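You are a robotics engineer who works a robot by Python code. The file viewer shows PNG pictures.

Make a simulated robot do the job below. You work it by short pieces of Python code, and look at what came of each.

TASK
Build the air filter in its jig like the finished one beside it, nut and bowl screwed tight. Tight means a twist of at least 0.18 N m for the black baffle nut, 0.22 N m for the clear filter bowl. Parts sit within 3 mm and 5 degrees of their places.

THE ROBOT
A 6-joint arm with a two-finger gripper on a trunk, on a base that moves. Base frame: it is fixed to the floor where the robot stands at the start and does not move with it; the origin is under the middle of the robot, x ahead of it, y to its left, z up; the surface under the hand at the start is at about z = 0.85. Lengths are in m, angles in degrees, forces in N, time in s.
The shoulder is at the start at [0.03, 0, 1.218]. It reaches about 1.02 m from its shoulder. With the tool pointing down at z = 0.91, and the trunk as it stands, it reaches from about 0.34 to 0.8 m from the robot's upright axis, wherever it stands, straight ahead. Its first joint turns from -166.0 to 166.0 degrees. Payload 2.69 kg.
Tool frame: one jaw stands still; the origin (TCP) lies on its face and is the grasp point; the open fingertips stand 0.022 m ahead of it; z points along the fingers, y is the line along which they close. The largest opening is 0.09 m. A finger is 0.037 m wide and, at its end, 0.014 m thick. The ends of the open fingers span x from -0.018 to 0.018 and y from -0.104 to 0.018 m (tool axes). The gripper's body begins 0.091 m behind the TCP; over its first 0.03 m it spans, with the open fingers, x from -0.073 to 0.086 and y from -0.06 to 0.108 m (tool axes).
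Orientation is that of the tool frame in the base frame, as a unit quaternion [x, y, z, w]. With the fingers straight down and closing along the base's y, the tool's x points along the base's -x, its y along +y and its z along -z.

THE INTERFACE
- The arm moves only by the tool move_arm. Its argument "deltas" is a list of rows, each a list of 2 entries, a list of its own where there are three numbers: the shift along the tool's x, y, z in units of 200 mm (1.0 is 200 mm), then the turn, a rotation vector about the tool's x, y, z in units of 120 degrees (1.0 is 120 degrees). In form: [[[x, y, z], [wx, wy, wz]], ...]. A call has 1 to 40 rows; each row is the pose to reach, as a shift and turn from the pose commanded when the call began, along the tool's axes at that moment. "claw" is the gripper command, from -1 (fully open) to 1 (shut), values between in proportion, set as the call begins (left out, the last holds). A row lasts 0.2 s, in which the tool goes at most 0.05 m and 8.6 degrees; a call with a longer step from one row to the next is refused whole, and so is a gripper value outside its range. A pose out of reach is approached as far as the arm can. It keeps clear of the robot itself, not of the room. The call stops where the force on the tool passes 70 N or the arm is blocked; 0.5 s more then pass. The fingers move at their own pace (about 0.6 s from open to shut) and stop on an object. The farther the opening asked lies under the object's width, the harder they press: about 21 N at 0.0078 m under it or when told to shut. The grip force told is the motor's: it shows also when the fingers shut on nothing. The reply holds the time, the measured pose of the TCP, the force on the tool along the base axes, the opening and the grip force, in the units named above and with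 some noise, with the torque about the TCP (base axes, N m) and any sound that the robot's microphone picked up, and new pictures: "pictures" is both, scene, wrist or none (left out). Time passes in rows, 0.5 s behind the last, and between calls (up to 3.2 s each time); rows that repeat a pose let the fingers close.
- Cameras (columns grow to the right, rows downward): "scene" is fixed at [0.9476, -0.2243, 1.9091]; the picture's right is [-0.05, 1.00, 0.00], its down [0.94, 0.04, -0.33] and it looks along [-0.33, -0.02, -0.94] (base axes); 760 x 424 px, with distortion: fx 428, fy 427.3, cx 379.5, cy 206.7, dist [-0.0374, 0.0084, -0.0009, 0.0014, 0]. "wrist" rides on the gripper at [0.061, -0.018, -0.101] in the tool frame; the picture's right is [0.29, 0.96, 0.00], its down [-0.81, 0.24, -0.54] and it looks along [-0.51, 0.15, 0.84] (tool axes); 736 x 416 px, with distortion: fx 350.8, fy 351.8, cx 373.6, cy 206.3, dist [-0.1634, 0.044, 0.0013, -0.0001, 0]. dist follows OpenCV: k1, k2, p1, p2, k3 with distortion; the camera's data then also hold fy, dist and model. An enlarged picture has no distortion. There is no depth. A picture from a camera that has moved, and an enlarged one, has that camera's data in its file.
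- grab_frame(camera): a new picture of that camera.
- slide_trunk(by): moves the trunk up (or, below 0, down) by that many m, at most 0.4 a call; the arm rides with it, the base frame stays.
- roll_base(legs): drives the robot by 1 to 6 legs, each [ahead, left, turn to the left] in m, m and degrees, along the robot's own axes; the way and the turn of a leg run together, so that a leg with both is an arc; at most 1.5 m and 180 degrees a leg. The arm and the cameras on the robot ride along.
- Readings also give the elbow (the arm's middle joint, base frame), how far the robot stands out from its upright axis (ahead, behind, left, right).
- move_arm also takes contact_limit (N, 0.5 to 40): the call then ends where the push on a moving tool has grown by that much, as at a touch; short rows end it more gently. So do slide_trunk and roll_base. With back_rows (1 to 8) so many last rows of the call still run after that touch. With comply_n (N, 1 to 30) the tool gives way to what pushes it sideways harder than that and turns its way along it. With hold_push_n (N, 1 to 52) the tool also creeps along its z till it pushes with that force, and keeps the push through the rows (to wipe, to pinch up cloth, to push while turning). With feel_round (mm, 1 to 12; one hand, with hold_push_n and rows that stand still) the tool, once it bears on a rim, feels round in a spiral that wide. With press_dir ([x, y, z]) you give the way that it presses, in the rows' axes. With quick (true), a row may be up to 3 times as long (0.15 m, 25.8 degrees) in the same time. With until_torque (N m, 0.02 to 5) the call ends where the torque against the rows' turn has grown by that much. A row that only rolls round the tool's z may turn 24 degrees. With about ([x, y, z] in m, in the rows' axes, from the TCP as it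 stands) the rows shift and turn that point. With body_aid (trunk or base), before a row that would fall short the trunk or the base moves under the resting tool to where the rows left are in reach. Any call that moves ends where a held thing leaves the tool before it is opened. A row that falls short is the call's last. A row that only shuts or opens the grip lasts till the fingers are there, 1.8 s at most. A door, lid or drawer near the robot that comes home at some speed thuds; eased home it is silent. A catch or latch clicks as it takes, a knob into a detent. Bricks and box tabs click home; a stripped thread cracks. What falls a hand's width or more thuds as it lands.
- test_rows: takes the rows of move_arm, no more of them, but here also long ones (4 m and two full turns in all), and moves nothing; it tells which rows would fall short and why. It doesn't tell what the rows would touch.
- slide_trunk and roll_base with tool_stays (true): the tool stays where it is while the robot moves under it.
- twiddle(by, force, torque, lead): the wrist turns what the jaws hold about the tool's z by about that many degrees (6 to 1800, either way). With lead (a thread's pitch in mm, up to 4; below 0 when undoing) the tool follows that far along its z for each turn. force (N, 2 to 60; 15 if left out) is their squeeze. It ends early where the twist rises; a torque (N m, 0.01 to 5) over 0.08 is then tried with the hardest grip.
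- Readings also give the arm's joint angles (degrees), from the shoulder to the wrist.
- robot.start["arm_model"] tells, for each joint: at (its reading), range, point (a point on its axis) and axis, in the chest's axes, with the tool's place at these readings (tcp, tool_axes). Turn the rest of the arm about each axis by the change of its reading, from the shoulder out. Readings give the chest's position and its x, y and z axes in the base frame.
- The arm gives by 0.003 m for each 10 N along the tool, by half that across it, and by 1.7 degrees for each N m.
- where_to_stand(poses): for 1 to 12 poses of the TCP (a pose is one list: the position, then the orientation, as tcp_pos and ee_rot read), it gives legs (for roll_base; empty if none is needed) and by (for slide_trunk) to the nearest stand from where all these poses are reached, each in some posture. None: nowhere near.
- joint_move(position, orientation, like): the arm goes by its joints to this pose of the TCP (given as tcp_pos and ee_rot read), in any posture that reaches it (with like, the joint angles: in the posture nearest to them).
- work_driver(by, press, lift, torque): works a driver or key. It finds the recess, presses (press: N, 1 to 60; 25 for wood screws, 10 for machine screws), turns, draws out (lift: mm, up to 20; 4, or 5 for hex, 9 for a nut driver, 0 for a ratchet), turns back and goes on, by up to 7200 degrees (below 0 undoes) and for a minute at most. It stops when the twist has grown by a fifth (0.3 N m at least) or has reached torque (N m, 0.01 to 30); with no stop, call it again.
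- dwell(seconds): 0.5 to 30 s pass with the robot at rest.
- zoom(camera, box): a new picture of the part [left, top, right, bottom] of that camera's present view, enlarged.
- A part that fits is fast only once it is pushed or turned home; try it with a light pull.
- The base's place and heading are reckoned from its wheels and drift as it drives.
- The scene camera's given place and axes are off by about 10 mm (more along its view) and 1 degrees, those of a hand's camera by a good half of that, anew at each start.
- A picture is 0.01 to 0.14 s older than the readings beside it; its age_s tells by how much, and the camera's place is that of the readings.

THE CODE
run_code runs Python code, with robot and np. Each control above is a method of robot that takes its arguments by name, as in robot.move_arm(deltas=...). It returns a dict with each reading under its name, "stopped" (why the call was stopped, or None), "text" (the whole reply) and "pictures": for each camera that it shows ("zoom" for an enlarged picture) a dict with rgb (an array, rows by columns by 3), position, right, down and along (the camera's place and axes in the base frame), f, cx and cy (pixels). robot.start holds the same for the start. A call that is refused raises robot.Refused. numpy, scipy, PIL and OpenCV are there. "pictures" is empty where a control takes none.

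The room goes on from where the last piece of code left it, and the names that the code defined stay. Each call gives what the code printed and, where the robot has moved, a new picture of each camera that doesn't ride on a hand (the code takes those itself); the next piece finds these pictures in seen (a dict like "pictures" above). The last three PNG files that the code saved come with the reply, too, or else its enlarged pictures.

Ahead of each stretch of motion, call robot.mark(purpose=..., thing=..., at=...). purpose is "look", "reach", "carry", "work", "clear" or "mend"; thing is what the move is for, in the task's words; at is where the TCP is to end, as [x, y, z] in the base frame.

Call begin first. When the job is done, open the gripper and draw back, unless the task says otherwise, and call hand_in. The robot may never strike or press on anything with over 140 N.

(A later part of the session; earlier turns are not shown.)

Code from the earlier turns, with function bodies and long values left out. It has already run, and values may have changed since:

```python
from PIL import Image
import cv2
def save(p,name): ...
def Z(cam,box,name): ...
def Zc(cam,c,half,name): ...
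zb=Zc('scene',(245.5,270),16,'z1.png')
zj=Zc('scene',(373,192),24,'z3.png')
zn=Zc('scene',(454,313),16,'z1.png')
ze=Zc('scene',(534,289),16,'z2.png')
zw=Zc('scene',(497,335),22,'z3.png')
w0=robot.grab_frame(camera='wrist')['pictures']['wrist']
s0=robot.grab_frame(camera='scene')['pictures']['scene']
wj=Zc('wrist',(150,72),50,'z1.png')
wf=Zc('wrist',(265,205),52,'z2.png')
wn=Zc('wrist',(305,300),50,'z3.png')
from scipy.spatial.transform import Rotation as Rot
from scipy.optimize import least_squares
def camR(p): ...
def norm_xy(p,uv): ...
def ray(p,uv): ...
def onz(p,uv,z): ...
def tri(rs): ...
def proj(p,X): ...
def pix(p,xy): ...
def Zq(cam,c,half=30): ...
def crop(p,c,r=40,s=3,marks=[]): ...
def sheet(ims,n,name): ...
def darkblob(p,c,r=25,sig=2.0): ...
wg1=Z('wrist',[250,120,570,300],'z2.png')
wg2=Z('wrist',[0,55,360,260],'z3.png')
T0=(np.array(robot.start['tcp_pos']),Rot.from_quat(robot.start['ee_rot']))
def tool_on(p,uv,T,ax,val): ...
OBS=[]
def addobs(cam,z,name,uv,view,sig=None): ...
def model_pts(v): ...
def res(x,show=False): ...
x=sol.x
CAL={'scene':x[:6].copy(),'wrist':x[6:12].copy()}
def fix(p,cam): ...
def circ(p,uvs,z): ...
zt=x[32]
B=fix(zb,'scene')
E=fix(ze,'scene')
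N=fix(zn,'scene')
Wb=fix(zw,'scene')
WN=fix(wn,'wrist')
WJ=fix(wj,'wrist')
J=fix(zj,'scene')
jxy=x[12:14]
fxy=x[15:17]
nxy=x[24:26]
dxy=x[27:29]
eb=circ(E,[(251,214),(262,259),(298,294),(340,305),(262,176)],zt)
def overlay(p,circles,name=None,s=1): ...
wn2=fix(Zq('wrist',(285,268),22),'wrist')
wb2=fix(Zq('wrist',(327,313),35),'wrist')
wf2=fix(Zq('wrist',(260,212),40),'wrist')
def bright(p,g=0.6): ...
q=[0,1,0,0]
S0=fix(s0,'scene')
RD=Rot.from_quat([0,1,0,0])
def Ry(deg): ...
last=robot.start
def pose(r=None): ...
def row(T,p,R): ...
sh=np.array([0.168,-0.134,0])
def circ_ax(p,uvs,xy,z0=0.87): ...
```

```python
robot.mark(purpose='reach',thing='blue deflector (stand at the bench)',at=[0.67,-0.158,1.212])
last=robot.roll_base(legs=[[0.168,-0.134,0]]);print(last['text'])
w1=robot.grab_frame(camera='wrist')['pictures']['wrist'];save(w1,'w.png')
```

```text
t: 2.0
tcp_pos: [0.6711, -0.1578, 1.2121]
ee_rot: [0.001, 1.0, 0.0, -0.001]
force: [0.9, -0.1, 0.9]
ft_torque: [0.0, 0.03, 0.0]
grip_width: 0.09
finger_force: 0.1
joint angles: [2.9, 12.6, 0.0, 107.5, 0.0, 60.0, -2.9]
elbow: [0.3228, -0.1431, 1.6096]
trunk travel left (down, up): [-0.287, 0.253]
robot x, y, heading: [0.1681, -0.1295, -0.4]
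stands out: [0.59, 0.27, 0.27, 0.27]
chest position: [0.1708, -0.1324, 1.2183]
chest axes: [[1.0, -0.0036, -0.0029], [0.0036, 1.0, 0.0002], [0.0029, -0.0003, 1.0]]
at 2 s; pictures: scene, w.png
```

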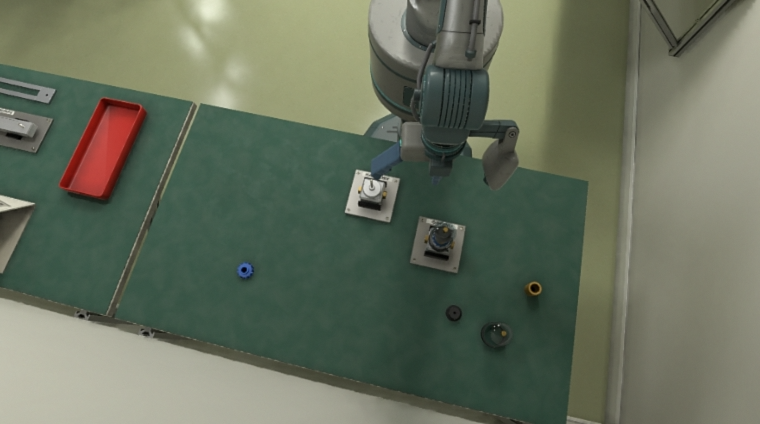

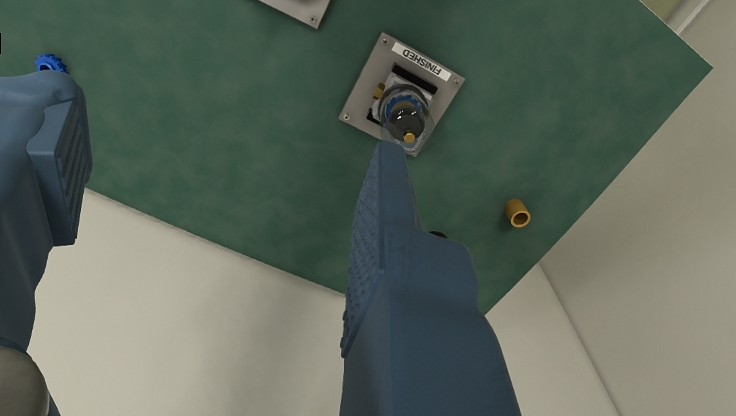

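```python
from scipy.ndimage import map_coordinates, gaussian_filter
def projN(p,X):
    c=(np.atleast_2d(X)-np.array(p['position']))@camR(p); return pix(p,(c[:,0]/c[:,2],c[:,1]/c[:,2])).T
def fitcirc(p,c,z,d,win=(0.002,0.001,0.0005),sign=0,arc=(0,360),ch=None,fixd=False,n=120):
    im=p['rgb'].astype(float)
    if ch is not None: im=(im@np.array(ch,float))[...,None]
    im=gaussian_filter(im,(1,1,0));c=np.array(c[:2],float)
    A=np.radians(np.linspace(arc[0],arc[1],n,endpoint=False))
    for w in win:
        pts=[];rr=np.linspace(-w,w,61)
        for a in A:
            e=np.array([np.cos(a),np.sin(a)]);X=np.c_[c+np.outer(d/2+rr,e),np.full(61,z)];u=projN(p,X)
            if u.min()<1 or u[:,0].max()>im.shape[1]-2 or u[:,1].max()>im.shape[0]-2: continue
            v=np.array([map_coordinates(im[...,k],[u[:,1],u[:,0]],order=1) for k in range(im.shape[2])])
            g=np.gradient(gaussian_filter(v,(0,1.5),mode='nearest'),axis=1)
            s=np.linalg.norm(g,axis=0) if sign==0 else sign*g.sum(0)
            i=np.argmax(s)
            if 1<i<59: pts.append(X[i,:2])
        pts=np.array(pts)
        f=lambda v:np.linalg.norm(pts-v[:2],axis=1)-(d if fixd else v[2])/2
        s=least_squares(f,[*c,d],loss='cauchy',f_scale=w/6,x_scale=1e-3,gtol=1e-14);c=s.x[:2];d=d if fixd else s.x[2]
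    return np.array([c[0],c[1],z,d]),float(np.median(np.abs(s.fun)))
PTS=model_pts(x[12:]);PTS['defl']=np.array([0.797,-0.585,0.8711]);PTS['elem']=np.array([0.8184,0.1145,0.8889])
def look(full,X,half,cam='wrist'):
    F=fix(full,cam);z=Zq(cam,proj(F,X),half);return z,proj(fix(z,cam),X)
tmp={}
for k in ['jBR','fTL','fTR','fBL','fBR','fdrain','corner']:
    tmp[k]=look(w1,PTS[k],40)
sheet([crop(z,c,40,3,[c]) for z,c in tmp.values()],4,'s.png')
zd1,_=look(w1,PTS['defl'],25);ze1,_=look(w1,PTS['elem'],25)
overlay(fix(zd1,'wrist'),[(*PTS['defl'],0.0156)],'z1.png');overlay(fix(ze1,'wrist'),[(*PTS['elem'],0.030)],'z2.png');
```

```text
at 2 s; pictures: s.png, z1.png, z2.png
```

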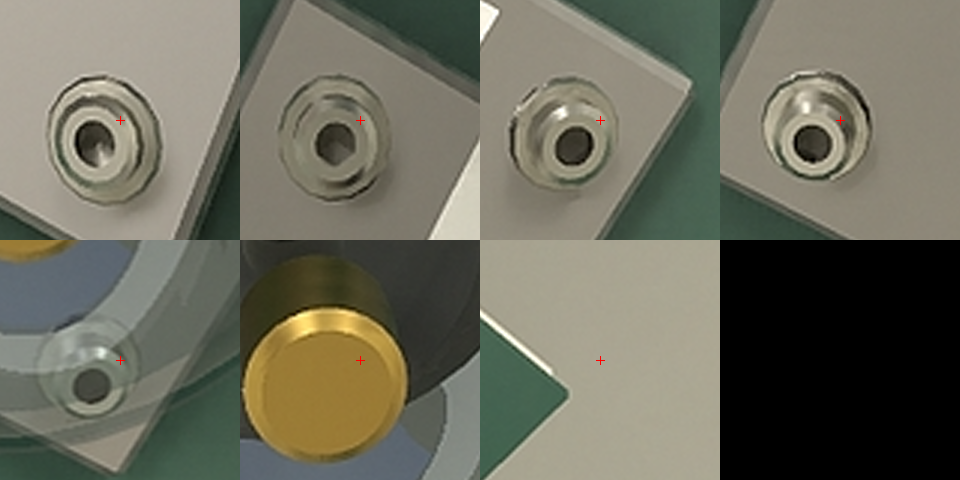

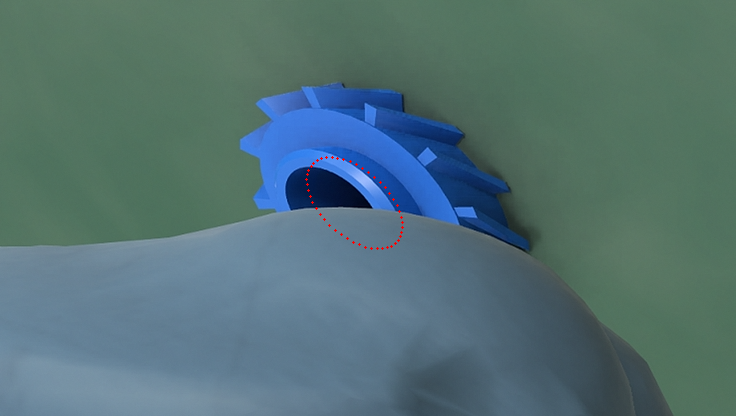

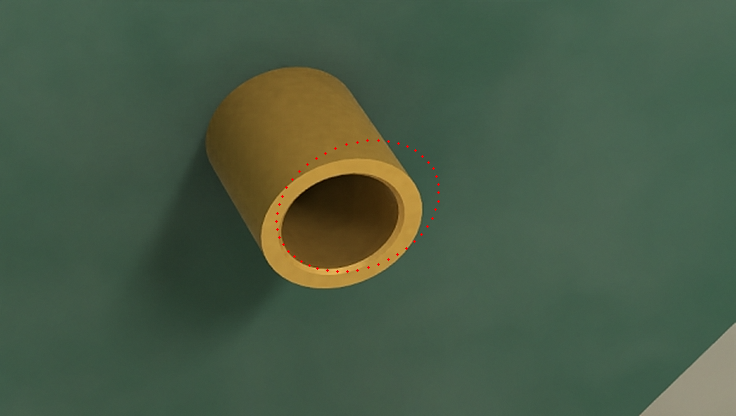

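```python
for k,d in dict(jBR=(95-120,143-120),fTL=(335-360,144-120),fTR=(574-600,145-120),fBL=(812-840,144-120),fBR=(91-120,386-360),fdrain=(325-360,391-360),corner=(571-600,394-360)).items():
    z,c=tmp[k];addobs('wrist',z,k,c+np.array(d)/3,1)
def obs_circle(cam,z,name,guess_uv,zz,d,view,sig=None,**kw):
    F=fix(z,cam);c0=onz(F,guess_uv,zz) if guess_uv is not None else PTS[name]
    c,e=fitcirc(F,c0,zz,d,**kw);addobs(cam,z,name,proj(F,c[:3]),view,sig)
    OBS[-1]['ang']=c[3]/np.linalg.norm(c[:3]-F['position']) if not kw.get('fixd') else None
    print(name,cam,c,e);return overlay(F,[c])
ims=[obs_circle('wrist',zd1,'defl',(332,212),0.8711,0.0156,1,sig=0.001,arc=(90,270),fixd=True,win=(0.001,0.0005),sign=1)[:416,:736],
obs_circle('wrist',ze1,'elem',(342,223),0.8889,0.030,1,win=(0.001,0.0005))[:416,:736],
obs_circle('scene',zb,'defl',(362,207),0.8711,0.0156,0,win=(0.001,0.0005),sign=1)[:416,:736],
obs_circle('scene',ze,'elem',(391,202),0.8889,0.030,0,win=(0.001,0.0005))[:416,:736]]
sheet(ims,2,'s.png')
NAMES='jx,jy,ja,fx,fy,fa,hx,hy,zs,zstud,zfd,zfn,nx,ny,nz,dx,dy,dz,cx,cy,zt,bx,by,bz,ex,ey,ez,Db,De'.split(',')
V=np.r_[x[12:],PTS['defl'],PTS['elem'],0.0156,0.030]
def allpts(v):
    P=model_pts(v);P['defl']=v[21:24].copy();P['elem']=v[24:27].copy();return P
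for o in OBS:
    if o['name']=='fnut': o['sig']*=3
def bundle(show=False,extra=None):
    global V,PTS,VE
    views=sorted({o['view'] for o in OBS if o['cam']=='wrist'});nv=len(V)
    def res(x,show=False):
        C={'scene':x[:6],'wrist':x[6:12]};v=x[12:12+nv];P=allpts(v);E=x[12+nv:].reshape(-1,6);r=[]
        dR={k:Rot.from_rotvec(c[3:]).as_matrix() for k,c in C.items()};ER=Rot.from_rotvec(E[:,3:]).as_matrix()
        for o in OBS:
            c=C[o['cam']];R=o['R']@dR[o['cam']];t=o['t']+o['R']@c[:3]
            if o['cam']=='wrist':
                i=views.index(o['view']);R=ER[i]@R;t=t+E[i,:3]
            q=R.T@(P[o['name']]-t);e=list((q[:2]/q[2]-o['n'])/o['sig'])
            if o.get('ang') and o['name'] in('defl','elem'):
                D=v[27 if o['name']=='defl' else 28];e.append((D/np.linalg.norm(q)-o['ang'])/o['sig'])
            r+=e
            if show and np.abs(e).max()>1.5: print(o['cam'],o['view'],o['name'],np.array(e))
        r+=list(x[:3]/[.01,.01,.02])+list(x[3:6]/0.0175)+list(x[6:9]/0.004)+list(x[9:12]/0.01)+[(v[20]-0.85)/0.007]
        for i,w in enumerate(views): r+=list(E[i]/([.004,.004,.0007,.0015,.0015,.006] if w==0 else [.0007]*3+[.0015]*3))
        if extra: r+=extra(x,v)
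        return np.array(r)
    s=least_squares(res,np.r_[CAL['scene'],CAL['wrist'],V,np.zeros(6*len(views))],x_scale=0.01);xx=s.x;res(xx,show)
    sd=np.sqrt(np.diag(np.linalg.inv(s.jac.T@s.jac)))
    CAL['scene']=xx[:6];CAL['wrist']=xx[6:12];V=xx[12:12+nv];PTS=allpts(V);VE=dict(zip(views,xx[12+nv:].reshape(-1,6)))
    print('cost',2*s.cost,len(s.fun)-len(xx));print('wrist',xx[6:12],sd[6:12]);print('scene',xx[:6])
    print('; '.join(f'{n} {a:.4f}±{b*1000:.1f}' for n,a,b in zip(NAMES,V,sd[12:])))
    for k,e in VE.items(): print(k,e)
bundle(True)
```

```text
defl wrist [ 0.7999 -0.5893  0.8711  0.0156] 2.1569472260138042e-05
elem wrist [0.8229 0.1136 0.8889 0.03  ] 2.8161039098859204e-05
defl scene [ 0.7969 -0.5852  0.8711  0.0155] 1.9225135818349073e-05
elem scene [0.8183 0.1145 0.8889 0.0299] 2.5117286982495775e-05
cost 18.613291336565606 55
wrist [ 0.002   0.      0.0027  0.0061 -0.0061 -0.0093] [0.0029 0.0034 0.0029 0.0014 0.0041 0.0063]
scene [-0.012   0.0122 -0.0069 -0.023  -0.0088  0.0147]
jx 0.5902±3.3; jy -0.2809±3.3; ja -0.1908±7.4; fx 0.7147±3.3; fy -0.1114±3.0; fa -0.1904±7.4; hx 0.0530±0.6; hy 0.0510±0.6; zs 0.8678±5.2; zstud 0.9705±4.4; zfd 1.0043±4.2; zfn 0.9759±4.4; nx 0.8825±4.4; ny -0.0742±3.6; nz 0.8704±5.2; dx 0.9292±4.8; dy 0.0183±4.1; dz 0.9543±4.6; cx 0.5293±4.4; cy 0.2892±5.3; zt 0.8531±5.4; bx 0.7980±5.2; by -0.5893±6.0; bz 0.8707±5.3; ex 0.8212±4.3; ey 0.1142±4.2; ez 0.8882±5.1; Db 0.0156±0.3; De 0.0300±0.4
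0 [ 0.001   0.      0.0005 -0.     -0.0004 -0.0024]
1 [-0.      0.0001 -0.0006 -0.0002  0.0005  0.0003]
at 2 s; pictures: s.png
```

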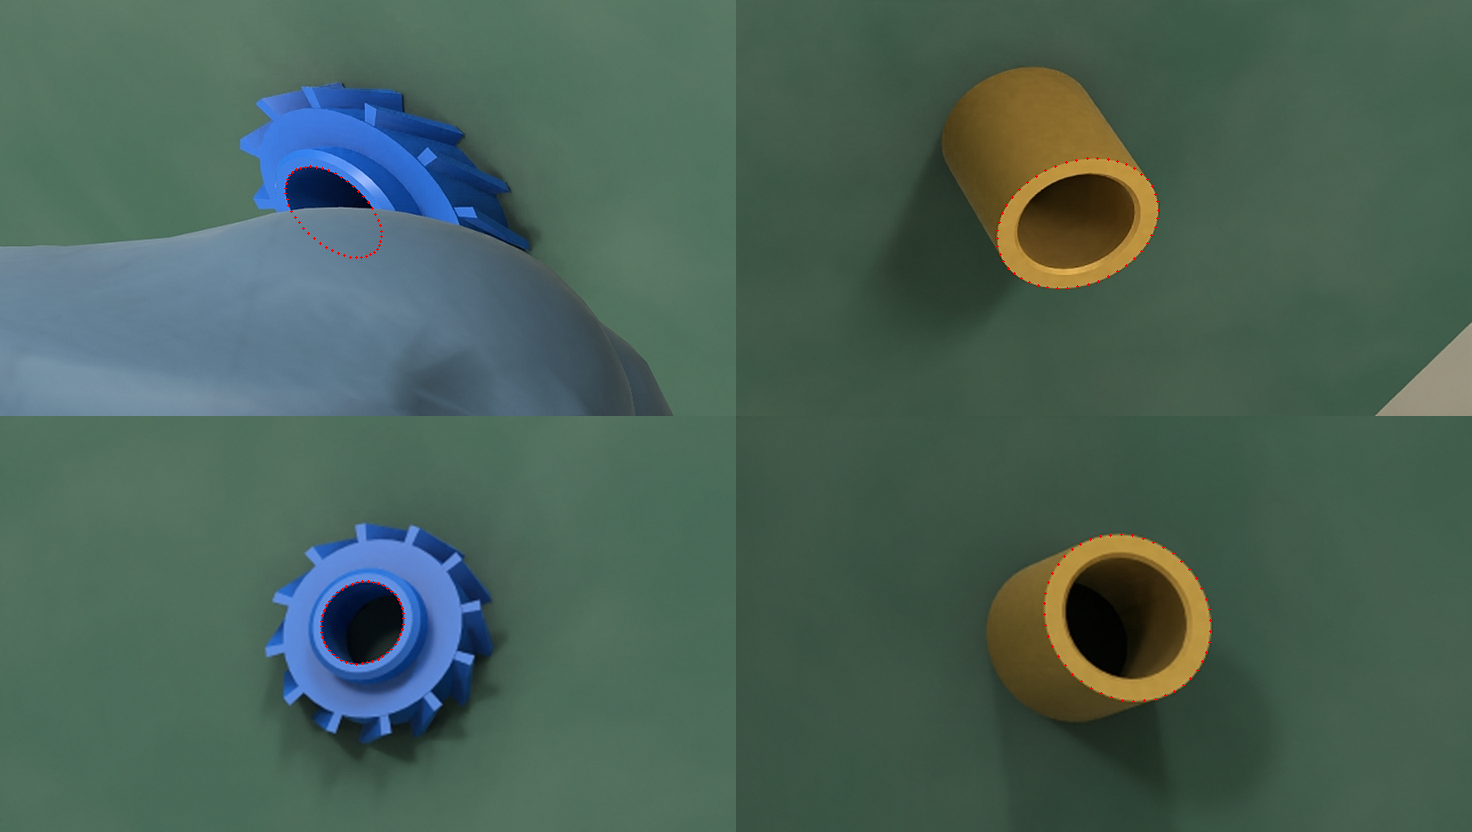

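```python
def claw(w): return float(np.clip(1-2*w/0.09,-1,1))
def bez(P,t):
    P=[np.array(p,float) for p in P]
    while len(P)>1: P=[a*(1-t)+b*t for a,b in zip(P[:-1],P[1:])]
    return P[0]
def plan(p,R,via=[],vmax=0.042,wmax=7.5,nmin=2,T=None):
    T=T or pose();P=[T[0]]+list(via)+[p];ts=np.linspace(0,1,201);X=np.array([bez(P,t) for t in ts])
    s=np.r_[0,np.cumsum(np.linalg.norm(np.diff(X,axis=0),axis=1))]+ts*1e-9;rv=(T[1].inv()*R).as_rotvec()
    n=int(max(nmin,np.ceil(1.5*s[-1]/vmax),np.ceil(1.5*np.degrees(np.linalg.norm(rv))/wmax)));rows=[];path=[]
    for i in range(1,n+1):
        u=i/n;u=3*u*u-2*u**3;q=bez(P,np.interp(u*s[-1],s,ts));rows.append(row(T,q,T[1]*Rot.from_rotvec(rv*u)));path.append(q)
    return rows,np.array(path)
LOG=[]
def short(r):
    T=pose(r);print('t',r['t'],'pos',T[0],'rv',(T[1]*RD.inv()).as_rotvec(degrees=True).round(2),'F',r['force'],'T',r['ft_torque'],'w',r['grip_width'],r['finger_force'],'j',r['joint angles'],'stop',r['stopped'])
    known=('t:','tcp_pos','ee_rot','force:','ft_torque','grip_width','finger_force','joint angles','elbow','trunk travel','robot x','stands out','chest ')
    for l in r['text'].split('\n'):
        if not l.startswith(known): print('   >>',l)
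def mv(rows,**kw):
    global last
    last=robot.move_arm(deltas=rows,**kw);LOG.append(last);short(last);return last
def go(p,R,via=[],vmax=0.042,wmax=7.5,nmin=2,T=None,**kw):
    return mv(plan(np.array(p,float),R,via,vmax,wmax,nmin,T)[0],**kw)
def wpic(name='w.png'):
    w=robot.grab_frame(camera='wrist')['pictures']['wrist'];
    if name: save(w,name)
    return w
def mark(purpose,thing,at): robot.mark(purpose=purpose,thing=thing,at=[round(float(a),4) for a in at])
Rg=Ry(-36)
g=np.r_[PTS['defl'][:2],V[20]+0.0235]+Rg.apply([0,0.024,0])
mark('reach','blue deflector',g)
go(g+[0,0,0.06],Rg,via=[g+[0,0,0.25]],claw=claw(0.055))
w2=wpic()
zd2,c=look(w2,PTS['defl'],60);overlay(fix(zd2,'wrist'),[(*PTS['defl'],0.0156)],'z1.png');
```

```text
t 7.1 pos [ 0.8096 -0.5706  0.9387] rv [  0.23   0.12 -36.  ] F [-0.8, 0.2, 0.7] T [0.02, -0.01, -0.02] w 0.0547 0.0 j [35.5, 70.8, 0.0, 46.1, 0.2, 62.9, 0.2] stop None
   >> joints allow a turn about the tool's z of: [170.0, -170.0]
at 7 s; pictures: scene, w.png, z1.png
```

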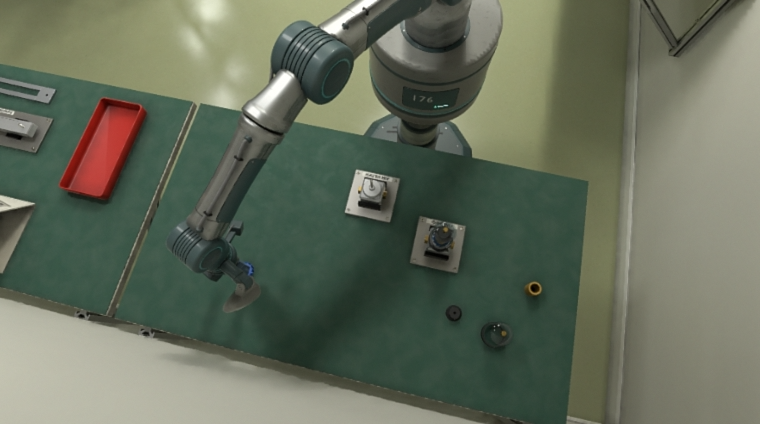

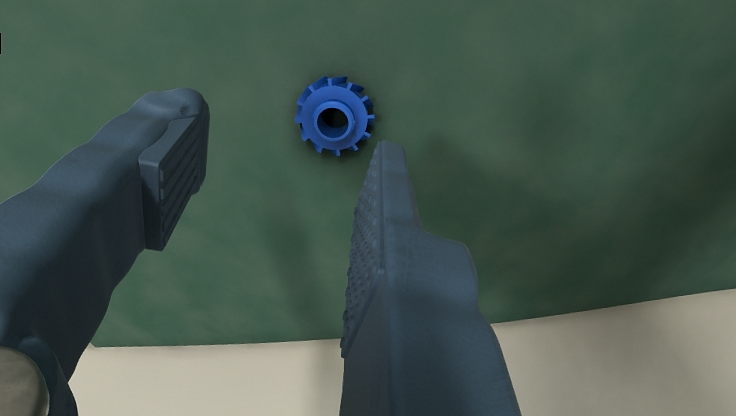

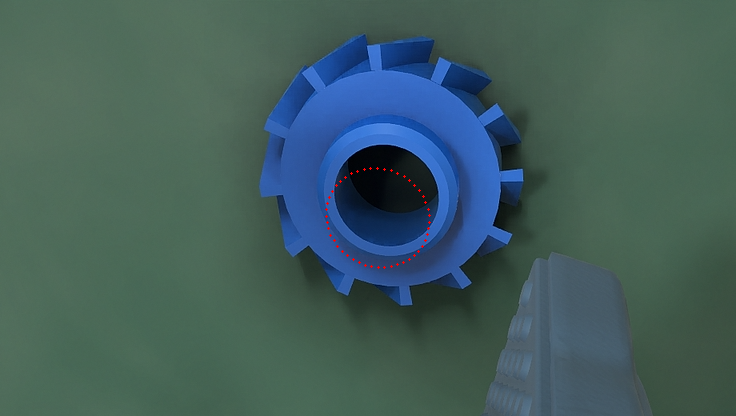

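```python
im=obs_circle('wrist',zd2,'defl',(386,196),V[23],0.0156,2,win=(0.001,0.0005),sign=1)
bundle(True)
D2=fix(zd2,'wrist');B=fix(zb,'scene')
for P in (D2,B):
    print(fitcirc(P,PTS['defl'],V[23],0.0156,win=(.001,.0005),sign=1),fitcirc(P,PTS['defl'],V[23]-0.006,0.034,win=(.001,.0005),sign=-1))
c=fitcirc(D2,PTS['defl'],V[23],0.0156,win=(.001,.0005),sign=1)[0]
print('vane top',circ_ax(D2,[(373,45),(445,60),(496,107),(523,175),(510,239),(467,286),(406,305),(342,293),(290,253),(261,191),(266,124),(306,70)],c[:2]))
print('vane bot',circ_ax(D2,[(363,34),(433,38),(491,80),(521,141),(303,69)],c[:2]))
T2=pose()
wm2=Z('wrist',[40,70,400,273],'z1.png')
sg2=Z('scene',[180,215,300,320],'z2.png')
wfx=Z('wrist',[290,130,470,232],'z3.png')
```

```text
defl wrist [ 0.7952 -0.5867  0.8707  0.0156] 1.594326932153863e-05
cost 19.901332824632533 58
wrist [ 0.0033  0.0008  0.0036  0.0061 -0.0074 -0.0071] [0.0025 0.003  0.0027 0.0014 0.0027 0.0038]
scene [-0.0108  0.0118 -0.0024 -0.023  -0.0078  0.0172]
jx 0.5905±2.3; jy -0.2785±2.2; ja -0.1934±4.4; fx 0.7146±3.0; fy -0.1104±2.8; fa -0.1931±4.4; hx 0.0527±0.2; hy 0.0507±0.2; zs 0.8701±3.5; zstud 0.9722±3.4; zfd 1.0058±3.3; zfn 0.9775±3.4; nx 0.8815±3.6; ny -0.0738±3.4; nz 0.8726±3.6; dx 0.9281±4.0; dy 0.0180±3.8; dz 0.9561±3.4; cx 0.5314±3.9; cy 0.2883±3.7; zt 0.8556±3.6; bx 0.7961±2.9; by -0.5856±2.9; bz 0.8728±3.6; ex 0.8211±3.9; ey 0.1136±3.7; ez 0.8904±3.5; Db 0.0154±0.2; De 0.0299±0.2
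0 [ 0.0021 -0.0003  0.0005 -0.     -0.0004 -0.0024]
1 [-0.0002  0.0002 -0.0007 -0.0002  0.0006  0.0002]
2 [ 0.0001 -0.0001  0.0002 -0.0001 -0.0001 -0.    ]
(array([ 0.796 , -0.5854,  0.8728,  0.0154]), 1.6445465478614335e-05) (array([ 0.796 , -0.5854,  0.8668,  0.0334]), 2.840802225759914e-05)
(array([ 0.7961, -0.5856,  0.8728,  0.0155]), 1.837902658057087e-05) (array([ 0.7961, -0.5856,  0.8668,  0.0338]), 3.3355345966698535e-05)
vane top [0.8666 0.0402]
vane bot [0.8559 0.0399]
at 7 s; pictures: z1.png, z2.png, z3.png
```

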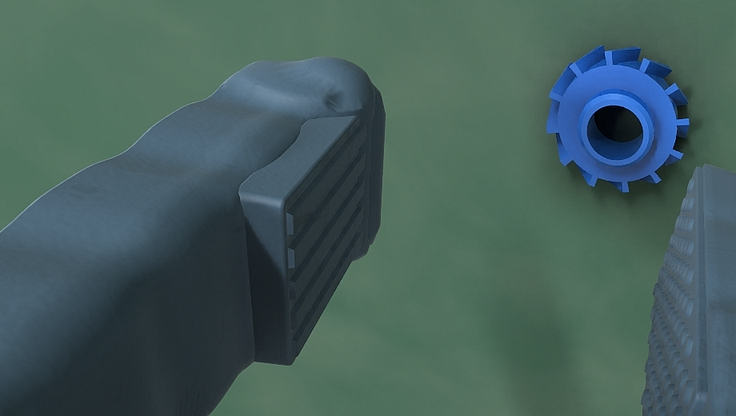

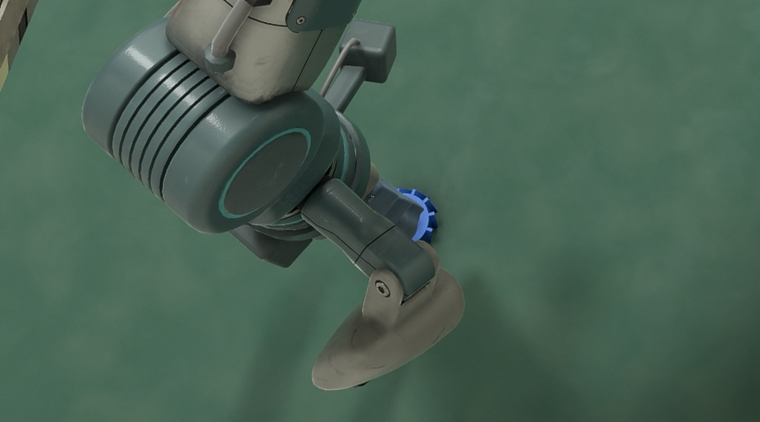

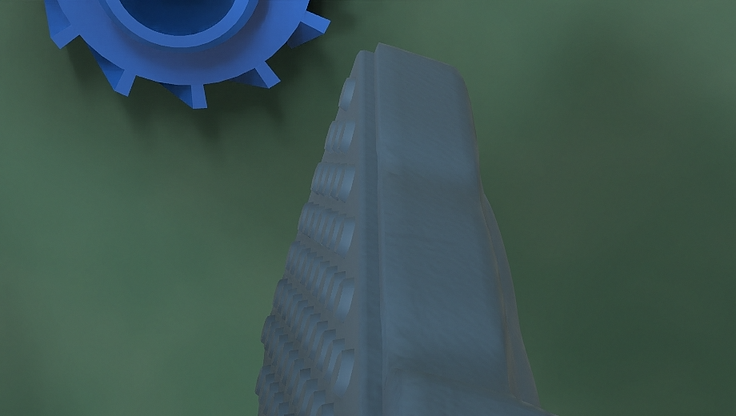

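```python
def pairsolve(p,T,a,b):
    p=fix(p,'wrist')
    f=lambda v:np.r_[proj(p,T[0]+T[1].apply([v[0],v[1],v[2]]))-a,proj(p,T[0]+T[1].apply([-v[0],v[1],v[2]]))-b]
    s=least_squares(f,[0.015,-0.06,0],x_scale=0.01);return s.x,s.fun.round(1)
A0=pairsolve(wg2,T0,(167,100),(203,265));B0=pairsolve(wg2,T0,(128,203),(178,380))
A1=pairsolve(wm2,T2,(358,116),(352,260));B1=pairsolve(wm2,T2,(283,200),(291,364))
for a in (A0,B0,A1,B1): print(a)
for h in (0.013,0.015,0.018):
    a0,b0,a1,b1=[tool_on(fix(p,'wrist'),uv,T,0,h)[1:] for p,uv,T in ((wg2,(167,100),T0),(wg2,(128,203),T0),(wm2,(358,116),T2),(wm2,(283,200),T2))]
    c=lambda v:v[0]+1j*v[1]
    r=(c(a1)-c(b1))/(c(a0)-c(b0));rr=r/abs(r);m0=(c(a0)+c(b0))/2;m1=(c(a1)+c(b1))/2
    print(h,a0,b0,a1,b1,abs(r),np.degrees(np.angle(r)),(m1-rr*m0)/(1-rr))
for uv in [(380,95),(384,110),(380,230),(340,58)]:
    print(uv,[tool_on(fix(wm2,'wrist'),uv,T2,0,h) for h in (0.012,-0.012)])
for uv in [(360,52),(378,44),(462,75),(343,85),(333,380)]:
    print('fixed',uv,[tool_on(fix(wfx,'wrist'),uv,T2,0,h) for h in (0.012,0.015,0.018)])
print(pairsolve(wg1,T0,(289,58),(233,240)))
print(T2[1].inv().apply(w2['position']-T2[0]),T0[1].inv().apply(w0['position']-T0[0]))
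```

```text
(array([ 0.0143, -0.0926, -0.0082]), array([ 0.3, -0.1, -0.3,  0.1]))
(array([ 0.0136, -0.0767, -0.0345]), array([ 0.8, -0.2, -1. ,  0.3]))
(array([ 0.0147, -0.0609,  0.0041]), array([-1.8, -0. ,  2.1,  0. ]))
(array([ 0.0142, -0.0565, -0.0259]), array([-0.4,  0. ,  0.5, -0. ]))
0.013 [-0.0948 -0.0056] [-0.0775 -0.0338] [-0.0622  0.008 ] [-0.0576 -0.024 ] 0.9762617478390312 -23.350367182777735 (-0.0447408700625913-0.07740010575893819j)
0.015 [-0.0914 -0.0096] [-0.0748 -0.0365] [-0.0603  0.0036] [-0.0558 -0.027 ] 0.9775261387351221 -23.350367182777706 (-0.04317657380908655-0.07801615748896673j)
0.018 [-0.0863 -0.0155] [-0.0708 -0.0407] [-0.0574 -0.003 ] [-0.0533 -0.0316] 0.9796480639365928 -23.35036718277772 (-0.04083012942882954-0.07894023508400931j)
(380, 95) [array([ 0.012 , -0.0645,  0.0223]), array([-0.012 , -0.0882,  0.0808])]
(384, 110) [array([ 0.012 , -0.061 ,  0.0158]), array([-0.012 , -0.0831,  0.0712])]
(380, 230) [array([ 0.012 , -0.0452, -0.0237]), array([-0.012 , -0.0596,  0.0125])]
(340, 58) [array([ 0.012 , -0.0783,  0.0358]), array([-0.012 , -0.1086,  0.1008])]
fixed (360, 52) [array([ 0.012 , -0.0001,  0.0321]), array([ 0.015 , -0.001 ,  0.0242]), array([ 0.018 , -0.002 ,  0.0163])]
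fixed (378, 44) [array([0.012 , 0.0018, 0.0356]), array([0.015 , 0.0008, 0.0275]), array([ 0.018 , -0.0003,  0.0194])]
fixed (462, 75) [array([0.012 , 0.0106, 0.0338]), array([0.015 , 0.009 , 0.0258]), array([0.018 , 0.0074, 0.0178])]
fixed (343, 85) [array([ 0.012 , -0.0017,  0.0228]), array([ 0.015 , -0.0026,  0.0154]), array([ 0.018 , -0.0034,  0.0081])]
fixed (333, 380) [array([ 0.012 , -0.002 , -0.0248]), array([ 0.015 , -0.0028, -0.0293]), array([ 0.018 , -0.0036, -0.0337])]
(array([ 0.0179, -0.0011,  0.0128]), array([ 1.6,  0.5, -1.9, -0.6]))
[ 0.063  -0.0195 -0.101 ] [ 0.0616 -0.0186 -0.1016]
at 7 s; pictures: none, as the robot has not moved
```

```python
for i in range(4):
    r=robot.grab_frame(camera='wrist');print({k:v for k,v in r.items() if k!='pictures'},r['pictures']['wrist']['position'],r['pictures']['wrist']['along'])
print(w2['position'],zd2['position'],last['pictures'].keys(), last['text'])
for w,T in ((w0,T0),(w2,T2)):
    print(T[1].inv().as_matrix()@camR(w))
```

```text
{'stopped': None, 'text': 'taken', 'taken': ''} [ 0.7472 -0.5498  1.0398] [ 0.5065 -0.1742 -0.8445]
{'stopped': None, 'text': 'taken', 'taken': ''} [ 0.7472 -0.5498  1.0398] [ 0.5065 -0.1742 -0.8445]
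{'stopped': None, 'text': 'taken', 'taken': ''} [ 0.7472 -0.5498  1.0398] [ 0.5065 -0.1742 -0.8445]
{'stopped': None, 'text': 'taken', 'taken': ''} [ 0.7472 -0.5498  1.0398] [ 0.5065 -0.1742 -0.8445]
[ 0.7472 -0.5498  1.0398] [ 0.7472 -0.5498  1.0398] dict_keys([]) t: 7.1
tcp_pos: [0.8096, -0.5706, 0.9387]
ee_rot: [0.309, 0.951, 0.002, -0.001]
force: [-0.8, 0.2, 0.7]
ft_torque: [0.02, -0.01, -0.02]
grip_width: 0.0547
finger_force: 0.0
joint angles: [35.5, 70.8, 0.0, 46.1, 0.2, 62.9, 0.2]
elbow: [0.518, -0.3646, 1.3144]
joints allow a turn about the tool's z of: [170.0, -170.0]
trunk travel left (down, up): [-0.287, 0.253]
robot x, y, heading: [0.1679, -0.1294, -0.4]
stands out: [0.772, 0.27, 0.27, 0.505]
chest position: [0.1709, -0.1353, 1.2171]
chest axes: [[1.0, -0.0035, -0.0036], [0.0035, 1.0, 0.0024], [0.0036, -0.0024, 1.0]]
[[ 0.2876 -0.8081 -0.5141]
 [ 0.9578  0.2422  0.1551]
 [-0.0008 -0.537   0.8436]]
[[ 0.2864 -0.8081 -0.5148]
 [ 0.9581  0.2413  0.1541]
 [-0.0003 -0.5374  0.8433]]
at 7 s; pictures: none, as the robot has not moved
```

```python
MR=Rot.from_matrix(np.array([T0[1].inv().as_matrix()@camR(w0),T2[1].inv().as_matrix()@camR(w2)])).mean();MP=np.array([0.0614,-0.0185,-0.101])
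def Tc(w):
    R=Rot.from_matrix(camR(w))*MR.inv();return np.array(w['position'])-R.apply(MP),R
def intool(X,T): return T[1].inv().apply(np.array(X)-T[0])
def angs(p,uvs,z,xy): return np.array([np.degrees(np.arctan2(*(onz(p,u,z)[:2]-xy)[::-1])) for u in uvs]).round(1)
cd=fitcirc(D2,PTS['defl'],V[23],0.0156,win=(.001,.0005),sign=1)[0]
print(angs(D2,[(373,45),(445,60),(496,107),(523,175),(510,239),(467,286),(406,305),(342,293),(290,253),(261,191),(266,124),(306,70)],0.8666,cd[:2]))
print(angs(D2,[(433,38),(491,80),(521,141)],0.8559,cd[:2]))
print(intool(cd[:3],Tc(w2)),Tc(w2)[0])
print('finished',angs(wf2,[(470,158),(485,178),(477,211),(423,111)],0.9182+0.0105,fxy),circ_ax(wf2,[(470,158),(485,178),(477,211),(423,111)],fxy))
Image.fromarray(crop(bright(wf2),(410,150),100,4)).save('z1.png')
```

```text
[ 164.4  134.4  105.9   74.4   44.7   14.6  -15.6  -45.5  -74.9 -105.5 -135.6 -165.3]
[141.8 110.8  80.4]
[ 0.0006 -0.0191  0.0658] [ 0.8077 -0.5705  0.9387]
finished [122.4 103.9  73.8 173.8] [-354935.5482  500696.5894]
at 7 s; pictures: z1.png
```

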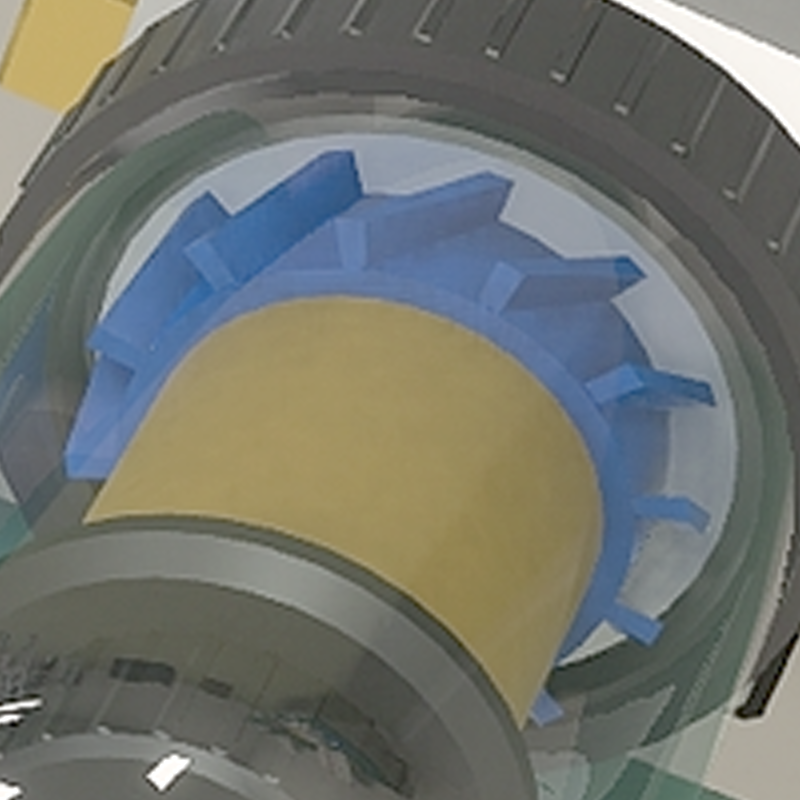

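```python
fv=np.array([(194,243),(350,220),(509,264),(634,370),(675,503),(655,635)])/4+[310,50]
print('finished vanes',angs(wf2,fv,0.9182+0.0105,fxy))
Rg=Ry(-27.5)
g=np.r_[cd[:2],0.8557+0.022+0.003]+Rg.apply([0,0.0250,0])
mark('reach','blue deflector',g)
go(g,Rg,via=[g+[0,0,0.035]],vmax=0.015,T=Tc(w2),contact_limit=5,pictures='wrist')
w3=wpic();print(Tc(w3)[0],Tc(last['pictures']['wrist'])[0],g)
zd3,c=look(w3,PTS['defl'],80);overlay(fix(zd3,'wrist'),[(*PTS['defl'],0.0156)],'z1.png');
```

```text
finished vanes [-139.1 -168.2  163.6  134.7  105.7   74.3]
t 9.9 pos [ 0.8093 -0.5643  0.8797] rv [ -0.12   0.23 -27.66] F [-0.2, 0.5, -0.2] T [0.03, -0.03, 0.03] w 0.0547 0.0 j [34.9, 75.5, 0.0, 45.6, -0.3, 58.8, -7.2] stop None
   >> joints allow a turn about the tool's z of: [180.0, -160.0]
[ 0.8083 -0.5624  0.8801] [ 0.8083 -0.5624  0.8801] [ 0.8075 -0.5632  0.8807]
at 10 s; pictures: scene, w.png, z1.png
```

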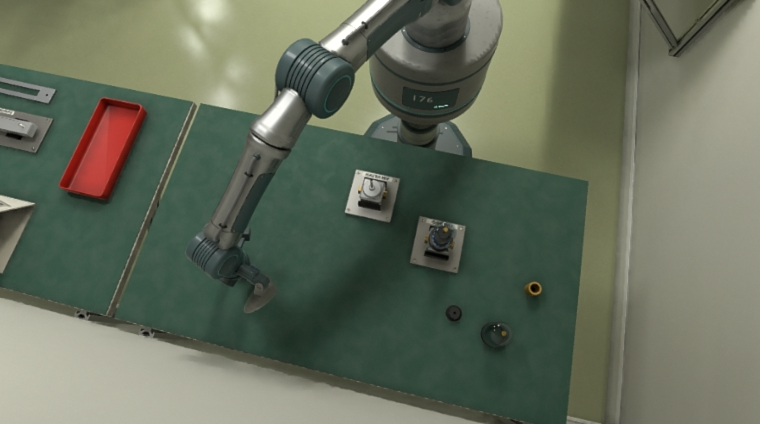

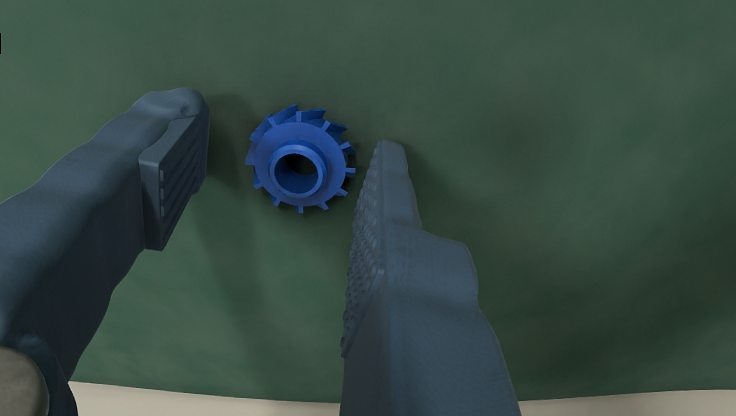

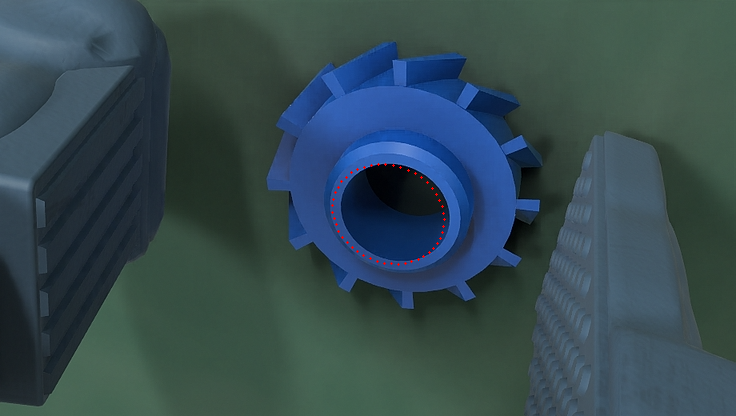

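```python
im=obs_circle('wrist',zd3,'defl',(395,213),V[23],0.0154,3,win=(0.001,0.0005,0.0003),sign=1);Image.fromarray(im).save('z1.png')
bundle(True)
def circ3(F,c,d,**kw):
    # circle of known diameter -> 3D centre
    c=np.array(c[:3],float)
    for i in range(2):
        r,e=fitcirc(F,c,c[2],d,**kw);o=np.array(F['position']);c=o+(r[:3]-o)*d/r[3]
    return c
for z in (zd2,zd3):
    F=fix(z,'wrist');c=circ3(F,PTS['defl'],V[27],win=(.0015,.0005,.0003),sign=1);print(c,intool(c,Tc(z)))
    c=circ3(F,c-[0,0,.006],0.0337,win=(.001,.0005,.0003),sign=-1);print(c,intool(c,Tc(z)))
sg3=Z('scene',[200,240,290,300],'z2.png')
```

```text
defl wrist [ 0.796  -0.5845  0.8728  0.0152] 1.161574831391515e-05
cost 22.14980852087228 61
wrist [ 0.0037  0.0015  0.004   0.0061 -0.0065 -0.008 ] [0.0024 0.0028 0.0027 0.0014 0.0025 0.0034]
scene [-0.0099  0.0127 -0.0039 -0.023  -0.0081  0.016 ]
jx 0.5912±2.1; jy -0.2779±2.1; ja -0.1921±4.0; fx 0.7153±2.7; fy -0.1093±2.6; fa -0.1918±3.9; hx 0.0528±0.2; hy 0.0508±0.2; zs 0.8693±3.4; zstud 0.9716±3.3; zfd 1.0052±3.2; zfn 0.9769±3.4; nx 0.8825±3.2; ny -0.0724±3.2; nz 0.8718±3.4; dx 0.9291±3.5; dy 0.0196±3.5; dz 0.9554±3.3; cx 0.5313±3.6; cy 0.2899±3.2; zt 0.8548±3.4; bx 0.7976±2.5; by -0.5854±2.7; bz 0.8716±3.4; ex 0.8217±3.5; ey 0.1152±3.4; ez 0.8896±3.4; Db 0.0155±0.2; De 0.0299±0.2
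0 [ 0.0016 -0.      0.0004 -0.0001 -0.0003 -0.0024]
1 [-0.0002  0.0003 -0.0008 -0.0001  0.0007  0.0003]
2 [ 0.0003  0.0001 -0.0001  0.0001 -0.0002  0.0001]
3 [-0.0002 -0.0004  0.0005 -0.0003 -0.     -0.0001]
[ 0.7971 -0.5854  0.8722] [-0.0004 -0.0184  0.0665]
[ 0.7973 -0.5855  0.8655] [-0.0006 -0.0185  0.0731]
[ 0.7978 -0.585   0.8709] [-0.0012 -0.0249  0.0093]
[ 0.798  -0.5851  0.8645] [-0.0015 -0.0249  0.0157]
at 10 s; pictures: z1.png, z2.png
```

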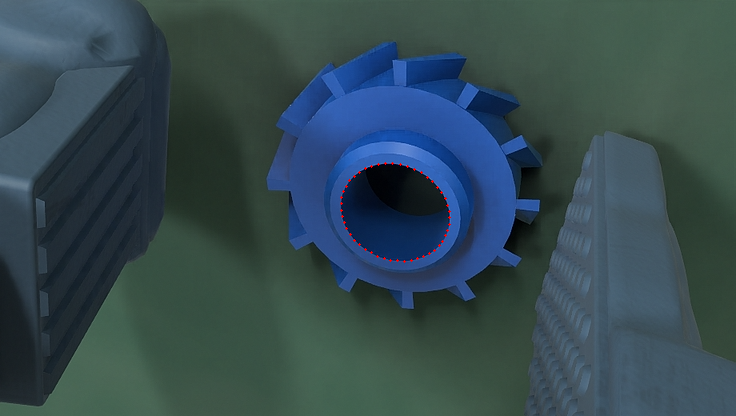

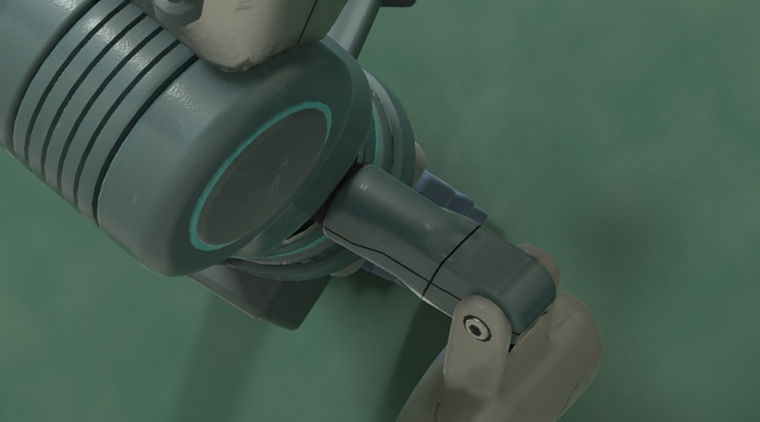

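```python
def rel(d,rv=(0,0,0),n=1,hold=0):
    rows=[[list(map(float,np.array(d)*(i/n)/0.2)),list(map(float,np.array(rv)*(i/n)/120))] for i in range(1,n+1)]
    return rows+[rows[-1]]*hold
def rws(ds): return [[list(map(float,np.array(d)/0.2)),[0.,0.,0.]] for d in ds]
mark('reach','blue deflector',g+[0,0,-0.004])
mv(rws([[-0.001*min(i/2,1),-0.0015*min(i/2,1),0.001*i] for i in range(1,10)]),contact_limit=3)
w4=wpic(None);zd4=Zq('wrist',(300,160),80);save(zd4,'z1.png')
F=fix(zd4,'wrist');c=circ3(F,PTS['defl'],V[27],win=(.002,.001,.0005,.0003),sign=1);print(c,intool(c,Tc(zd4)),Tc(zd4)[0])
```

```text
t 12.6 pos [ 0.8099 -0.5658  0.8714] rv [ -0.12   0.23 -27.66] F [0.5, 1.0, 0.4] T [0.0, 0.0, 0.01] w 0.0547 0.0 j [35.0, 76.8, 0.0, 44.1, -0.3, 59.0, -7.3] stop stopped in row 9: the force on the tool changed by as much as was asked; the commanded pose now lies on the row's line, as far along as the tool got
   >> joints allow a turn about the tool's z of: [180.0, -160.0]
   >> stopped in row 9: the force on the tool changed by as much as was asked; the commanded pose now lies on the row's line, as far along as the tool got
[ 0.7994 -0.5857  0.8712] [ 0.0003 -0.023   0.0015] [ 0.8104 -0.5654  0.8726]
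at 13 s; pictures: scene, z1.png
```

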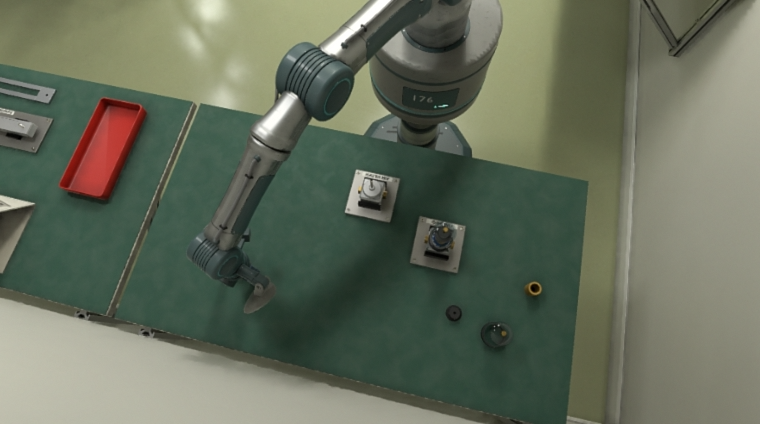

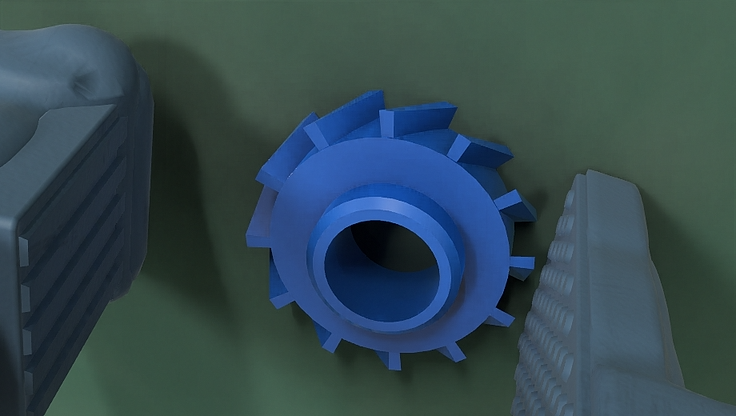

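```python
obs_circle('wrist',zd4,'defl',proj(F,c),V[23],0.0155,4,win=(0.001,0.0005,0.0003),sign=1)
EX=lambda x,v:[(v[20]-0.8498)/0.0008,(v[23]-v[20]-0.017)/0.0004]
bundle(True,EX)
mark('reach','blue deflector',[0.81,-0.566,0.874])
mv(rws([[0,-0.0005,-0.002]]*5),claw=1)
w5=wpic();zd5=Zq('wrist',(300,160),80);save(zd5,'z1.png')
for z in (zd4,zd5):
    F=fix(z,'wrist');c=circ3(F,PTS['defl'],V[27],win=(.002,.001,.0005,.0003),sign=1);print(c,intool(c,Tc(z)),Tc(z)[0])
```

```text
defl wrist [ 0.7993 -0.5855  0.8716  0.0154] 1.5099620525645379e-05
cost 28.00236032453318 66
wrist [ 0.0051 -0.0006  0.0071  0.006  -0.0049 -0.0106] [0.0023 0.0022 0.0012 0.0014 0.0023 0.0033]
scene [-0.0076  0.014  -0.0015 -0.0231 -0.009   0.013 ]
jx 0.5910±2.1; jy -0.2768±2.0; ja -0.1890±3.7; fx 0.7148±2.5; fy -0.1075±2.5; fa -0.1887±3.6; hx 0.0529±0.2; hy 0.0509±0.2; zs 0.8646±1.0; zstud 0.9671±1.0; zfd 1.0008±1.0; zfn 0.9725±1.3; nx 0.8822±2.9; ny -0.0700±3.0; nz 0.8671±1.0; dx 0.9286±3.2; dy 0.0223±3.2; dz 0.9509±1.0; cx 0.5292±3.4; cy 0.2920±2.8; zt 0.8500±0.8; bx 0.7988±2.3; by -0.5841±2.6; bz 0.8671±0.9; ex 0.8207±3.2; ey 0.1178±3.1; ez 0.8850±1.1; Db 0.0155±0.2; De 0.0300±0.2
0 [ 0.0009 -0.0002  0.0004 -0.0001 -0.0002 -0.0023]
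1 [-0.0002  0.0004 -0.0009 -0.0002  0.0007  0.0003]
2 [ 0.0007  0.     -0.0001  0.     -0.0005  0.0001]
3 [ 0.0005 -0.0005  0.0004 -0.0003 -0.0003 -0.    ]
4 [-0.001   0.0001 -0.      0.      0.0005 -0.0001]
t 13.7 pos [ 0.8091 -0.5664  0.8787] rv [ -0.81   0.12 -27.88] F [-1.5, -1.4, 5.3] T [-0.26, 0.15, -0.02] w 0.0289 20.9 j [34.9, 76.3, 0.0, 44.5, -0.9, 58.9, -6.9] stop None
   >> mean force: [-1.24, -0.93, 6.04]
   >> joints allow a turn about the tool's z of: [180.0, -160.0]
[ 0.7999 -0.5843  0.867 ] [ 0.0005 -0.0215  0.0057] [ 0.8104 -0.5654  0.8726]
[ 0.798  -0.5829  0.8662] [ 0.001  -0.0192  0.0109] [ 0.808  -0.5663  0.8767]
at 14 s; pictures: scene, w.png, z1.png
```

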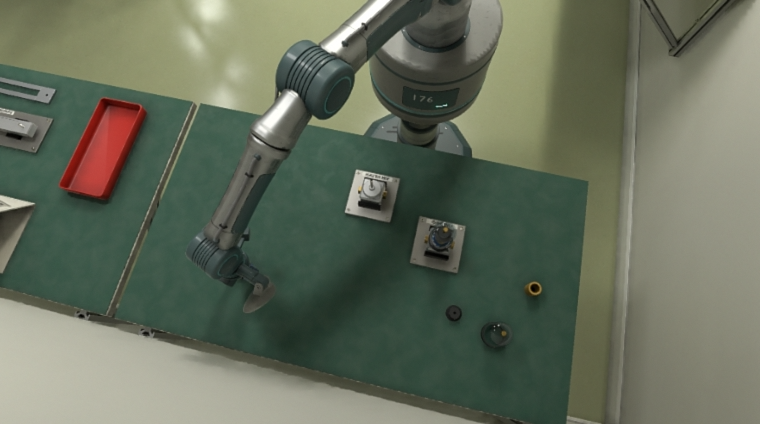

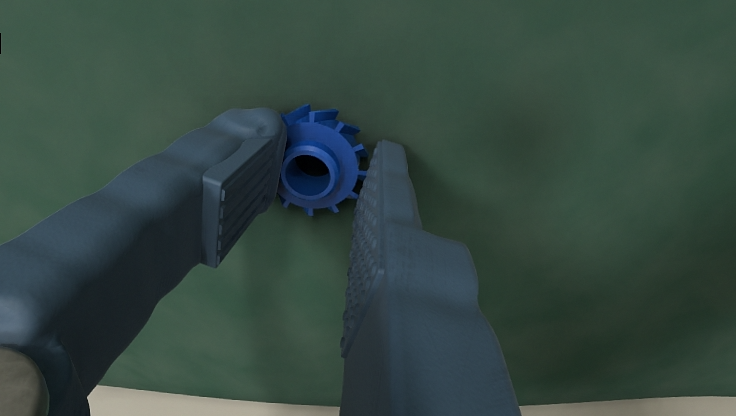

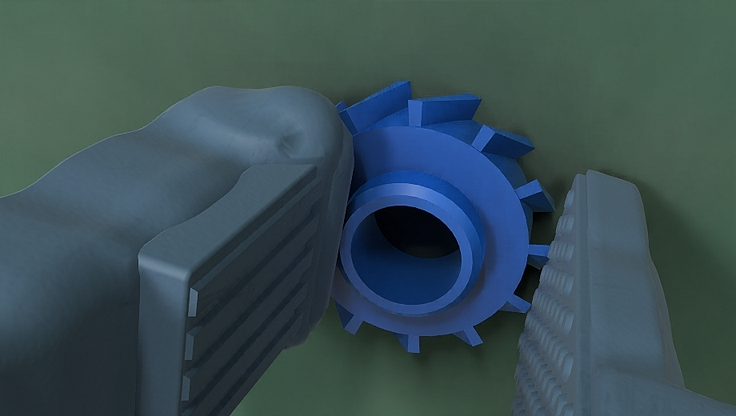

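```python
mark('carry','blue deflector',[0.598,-0.259,1.01])
mv(rws([[0,0,-0.002],[0,0,-0.006],[0,0,-0.011],[0,0,-0.015]]))
w6=wpic();zd6=Zq('wrist',(300,160),80)
F=fix(zd6,'wrist');T=Tc(zd6);c=circ3(F,T[0]+T[1].apply([0.001,-0.0192,0.0109]),V[27],win=(.002,.001,.0005,.0003),sign=1);print(c,intool(c,T),T[0])
overlay(F,[(*c,0.0155),(*(c-[0,0,0.0062]),0.0337),(*(c-[0,0,0.017]),0.0155)],'z1.png');
```

```text
t 15.0 pos [ 0.8092 -0.5659  0.8894] rv [ -0.35   0.12 -27.66] F [-0.4, -0.1, -0.2] T [-0.02, -0.02, 0.02] w 0.0289 20.6 j [35.0, 74.8, 0.0, 45.5, -0.3, 59.4, -7.3] stop None
   >> joints allow a turn about the tool's z of: [180.0, -160.0]
[ 0.799  -0.5823  0.8789] [ 0.001  -0.0192  0.0109] [ 0.8089 -0.5657  0.8897]
at 15 s; pictures: scene, w.png, z1.png
```

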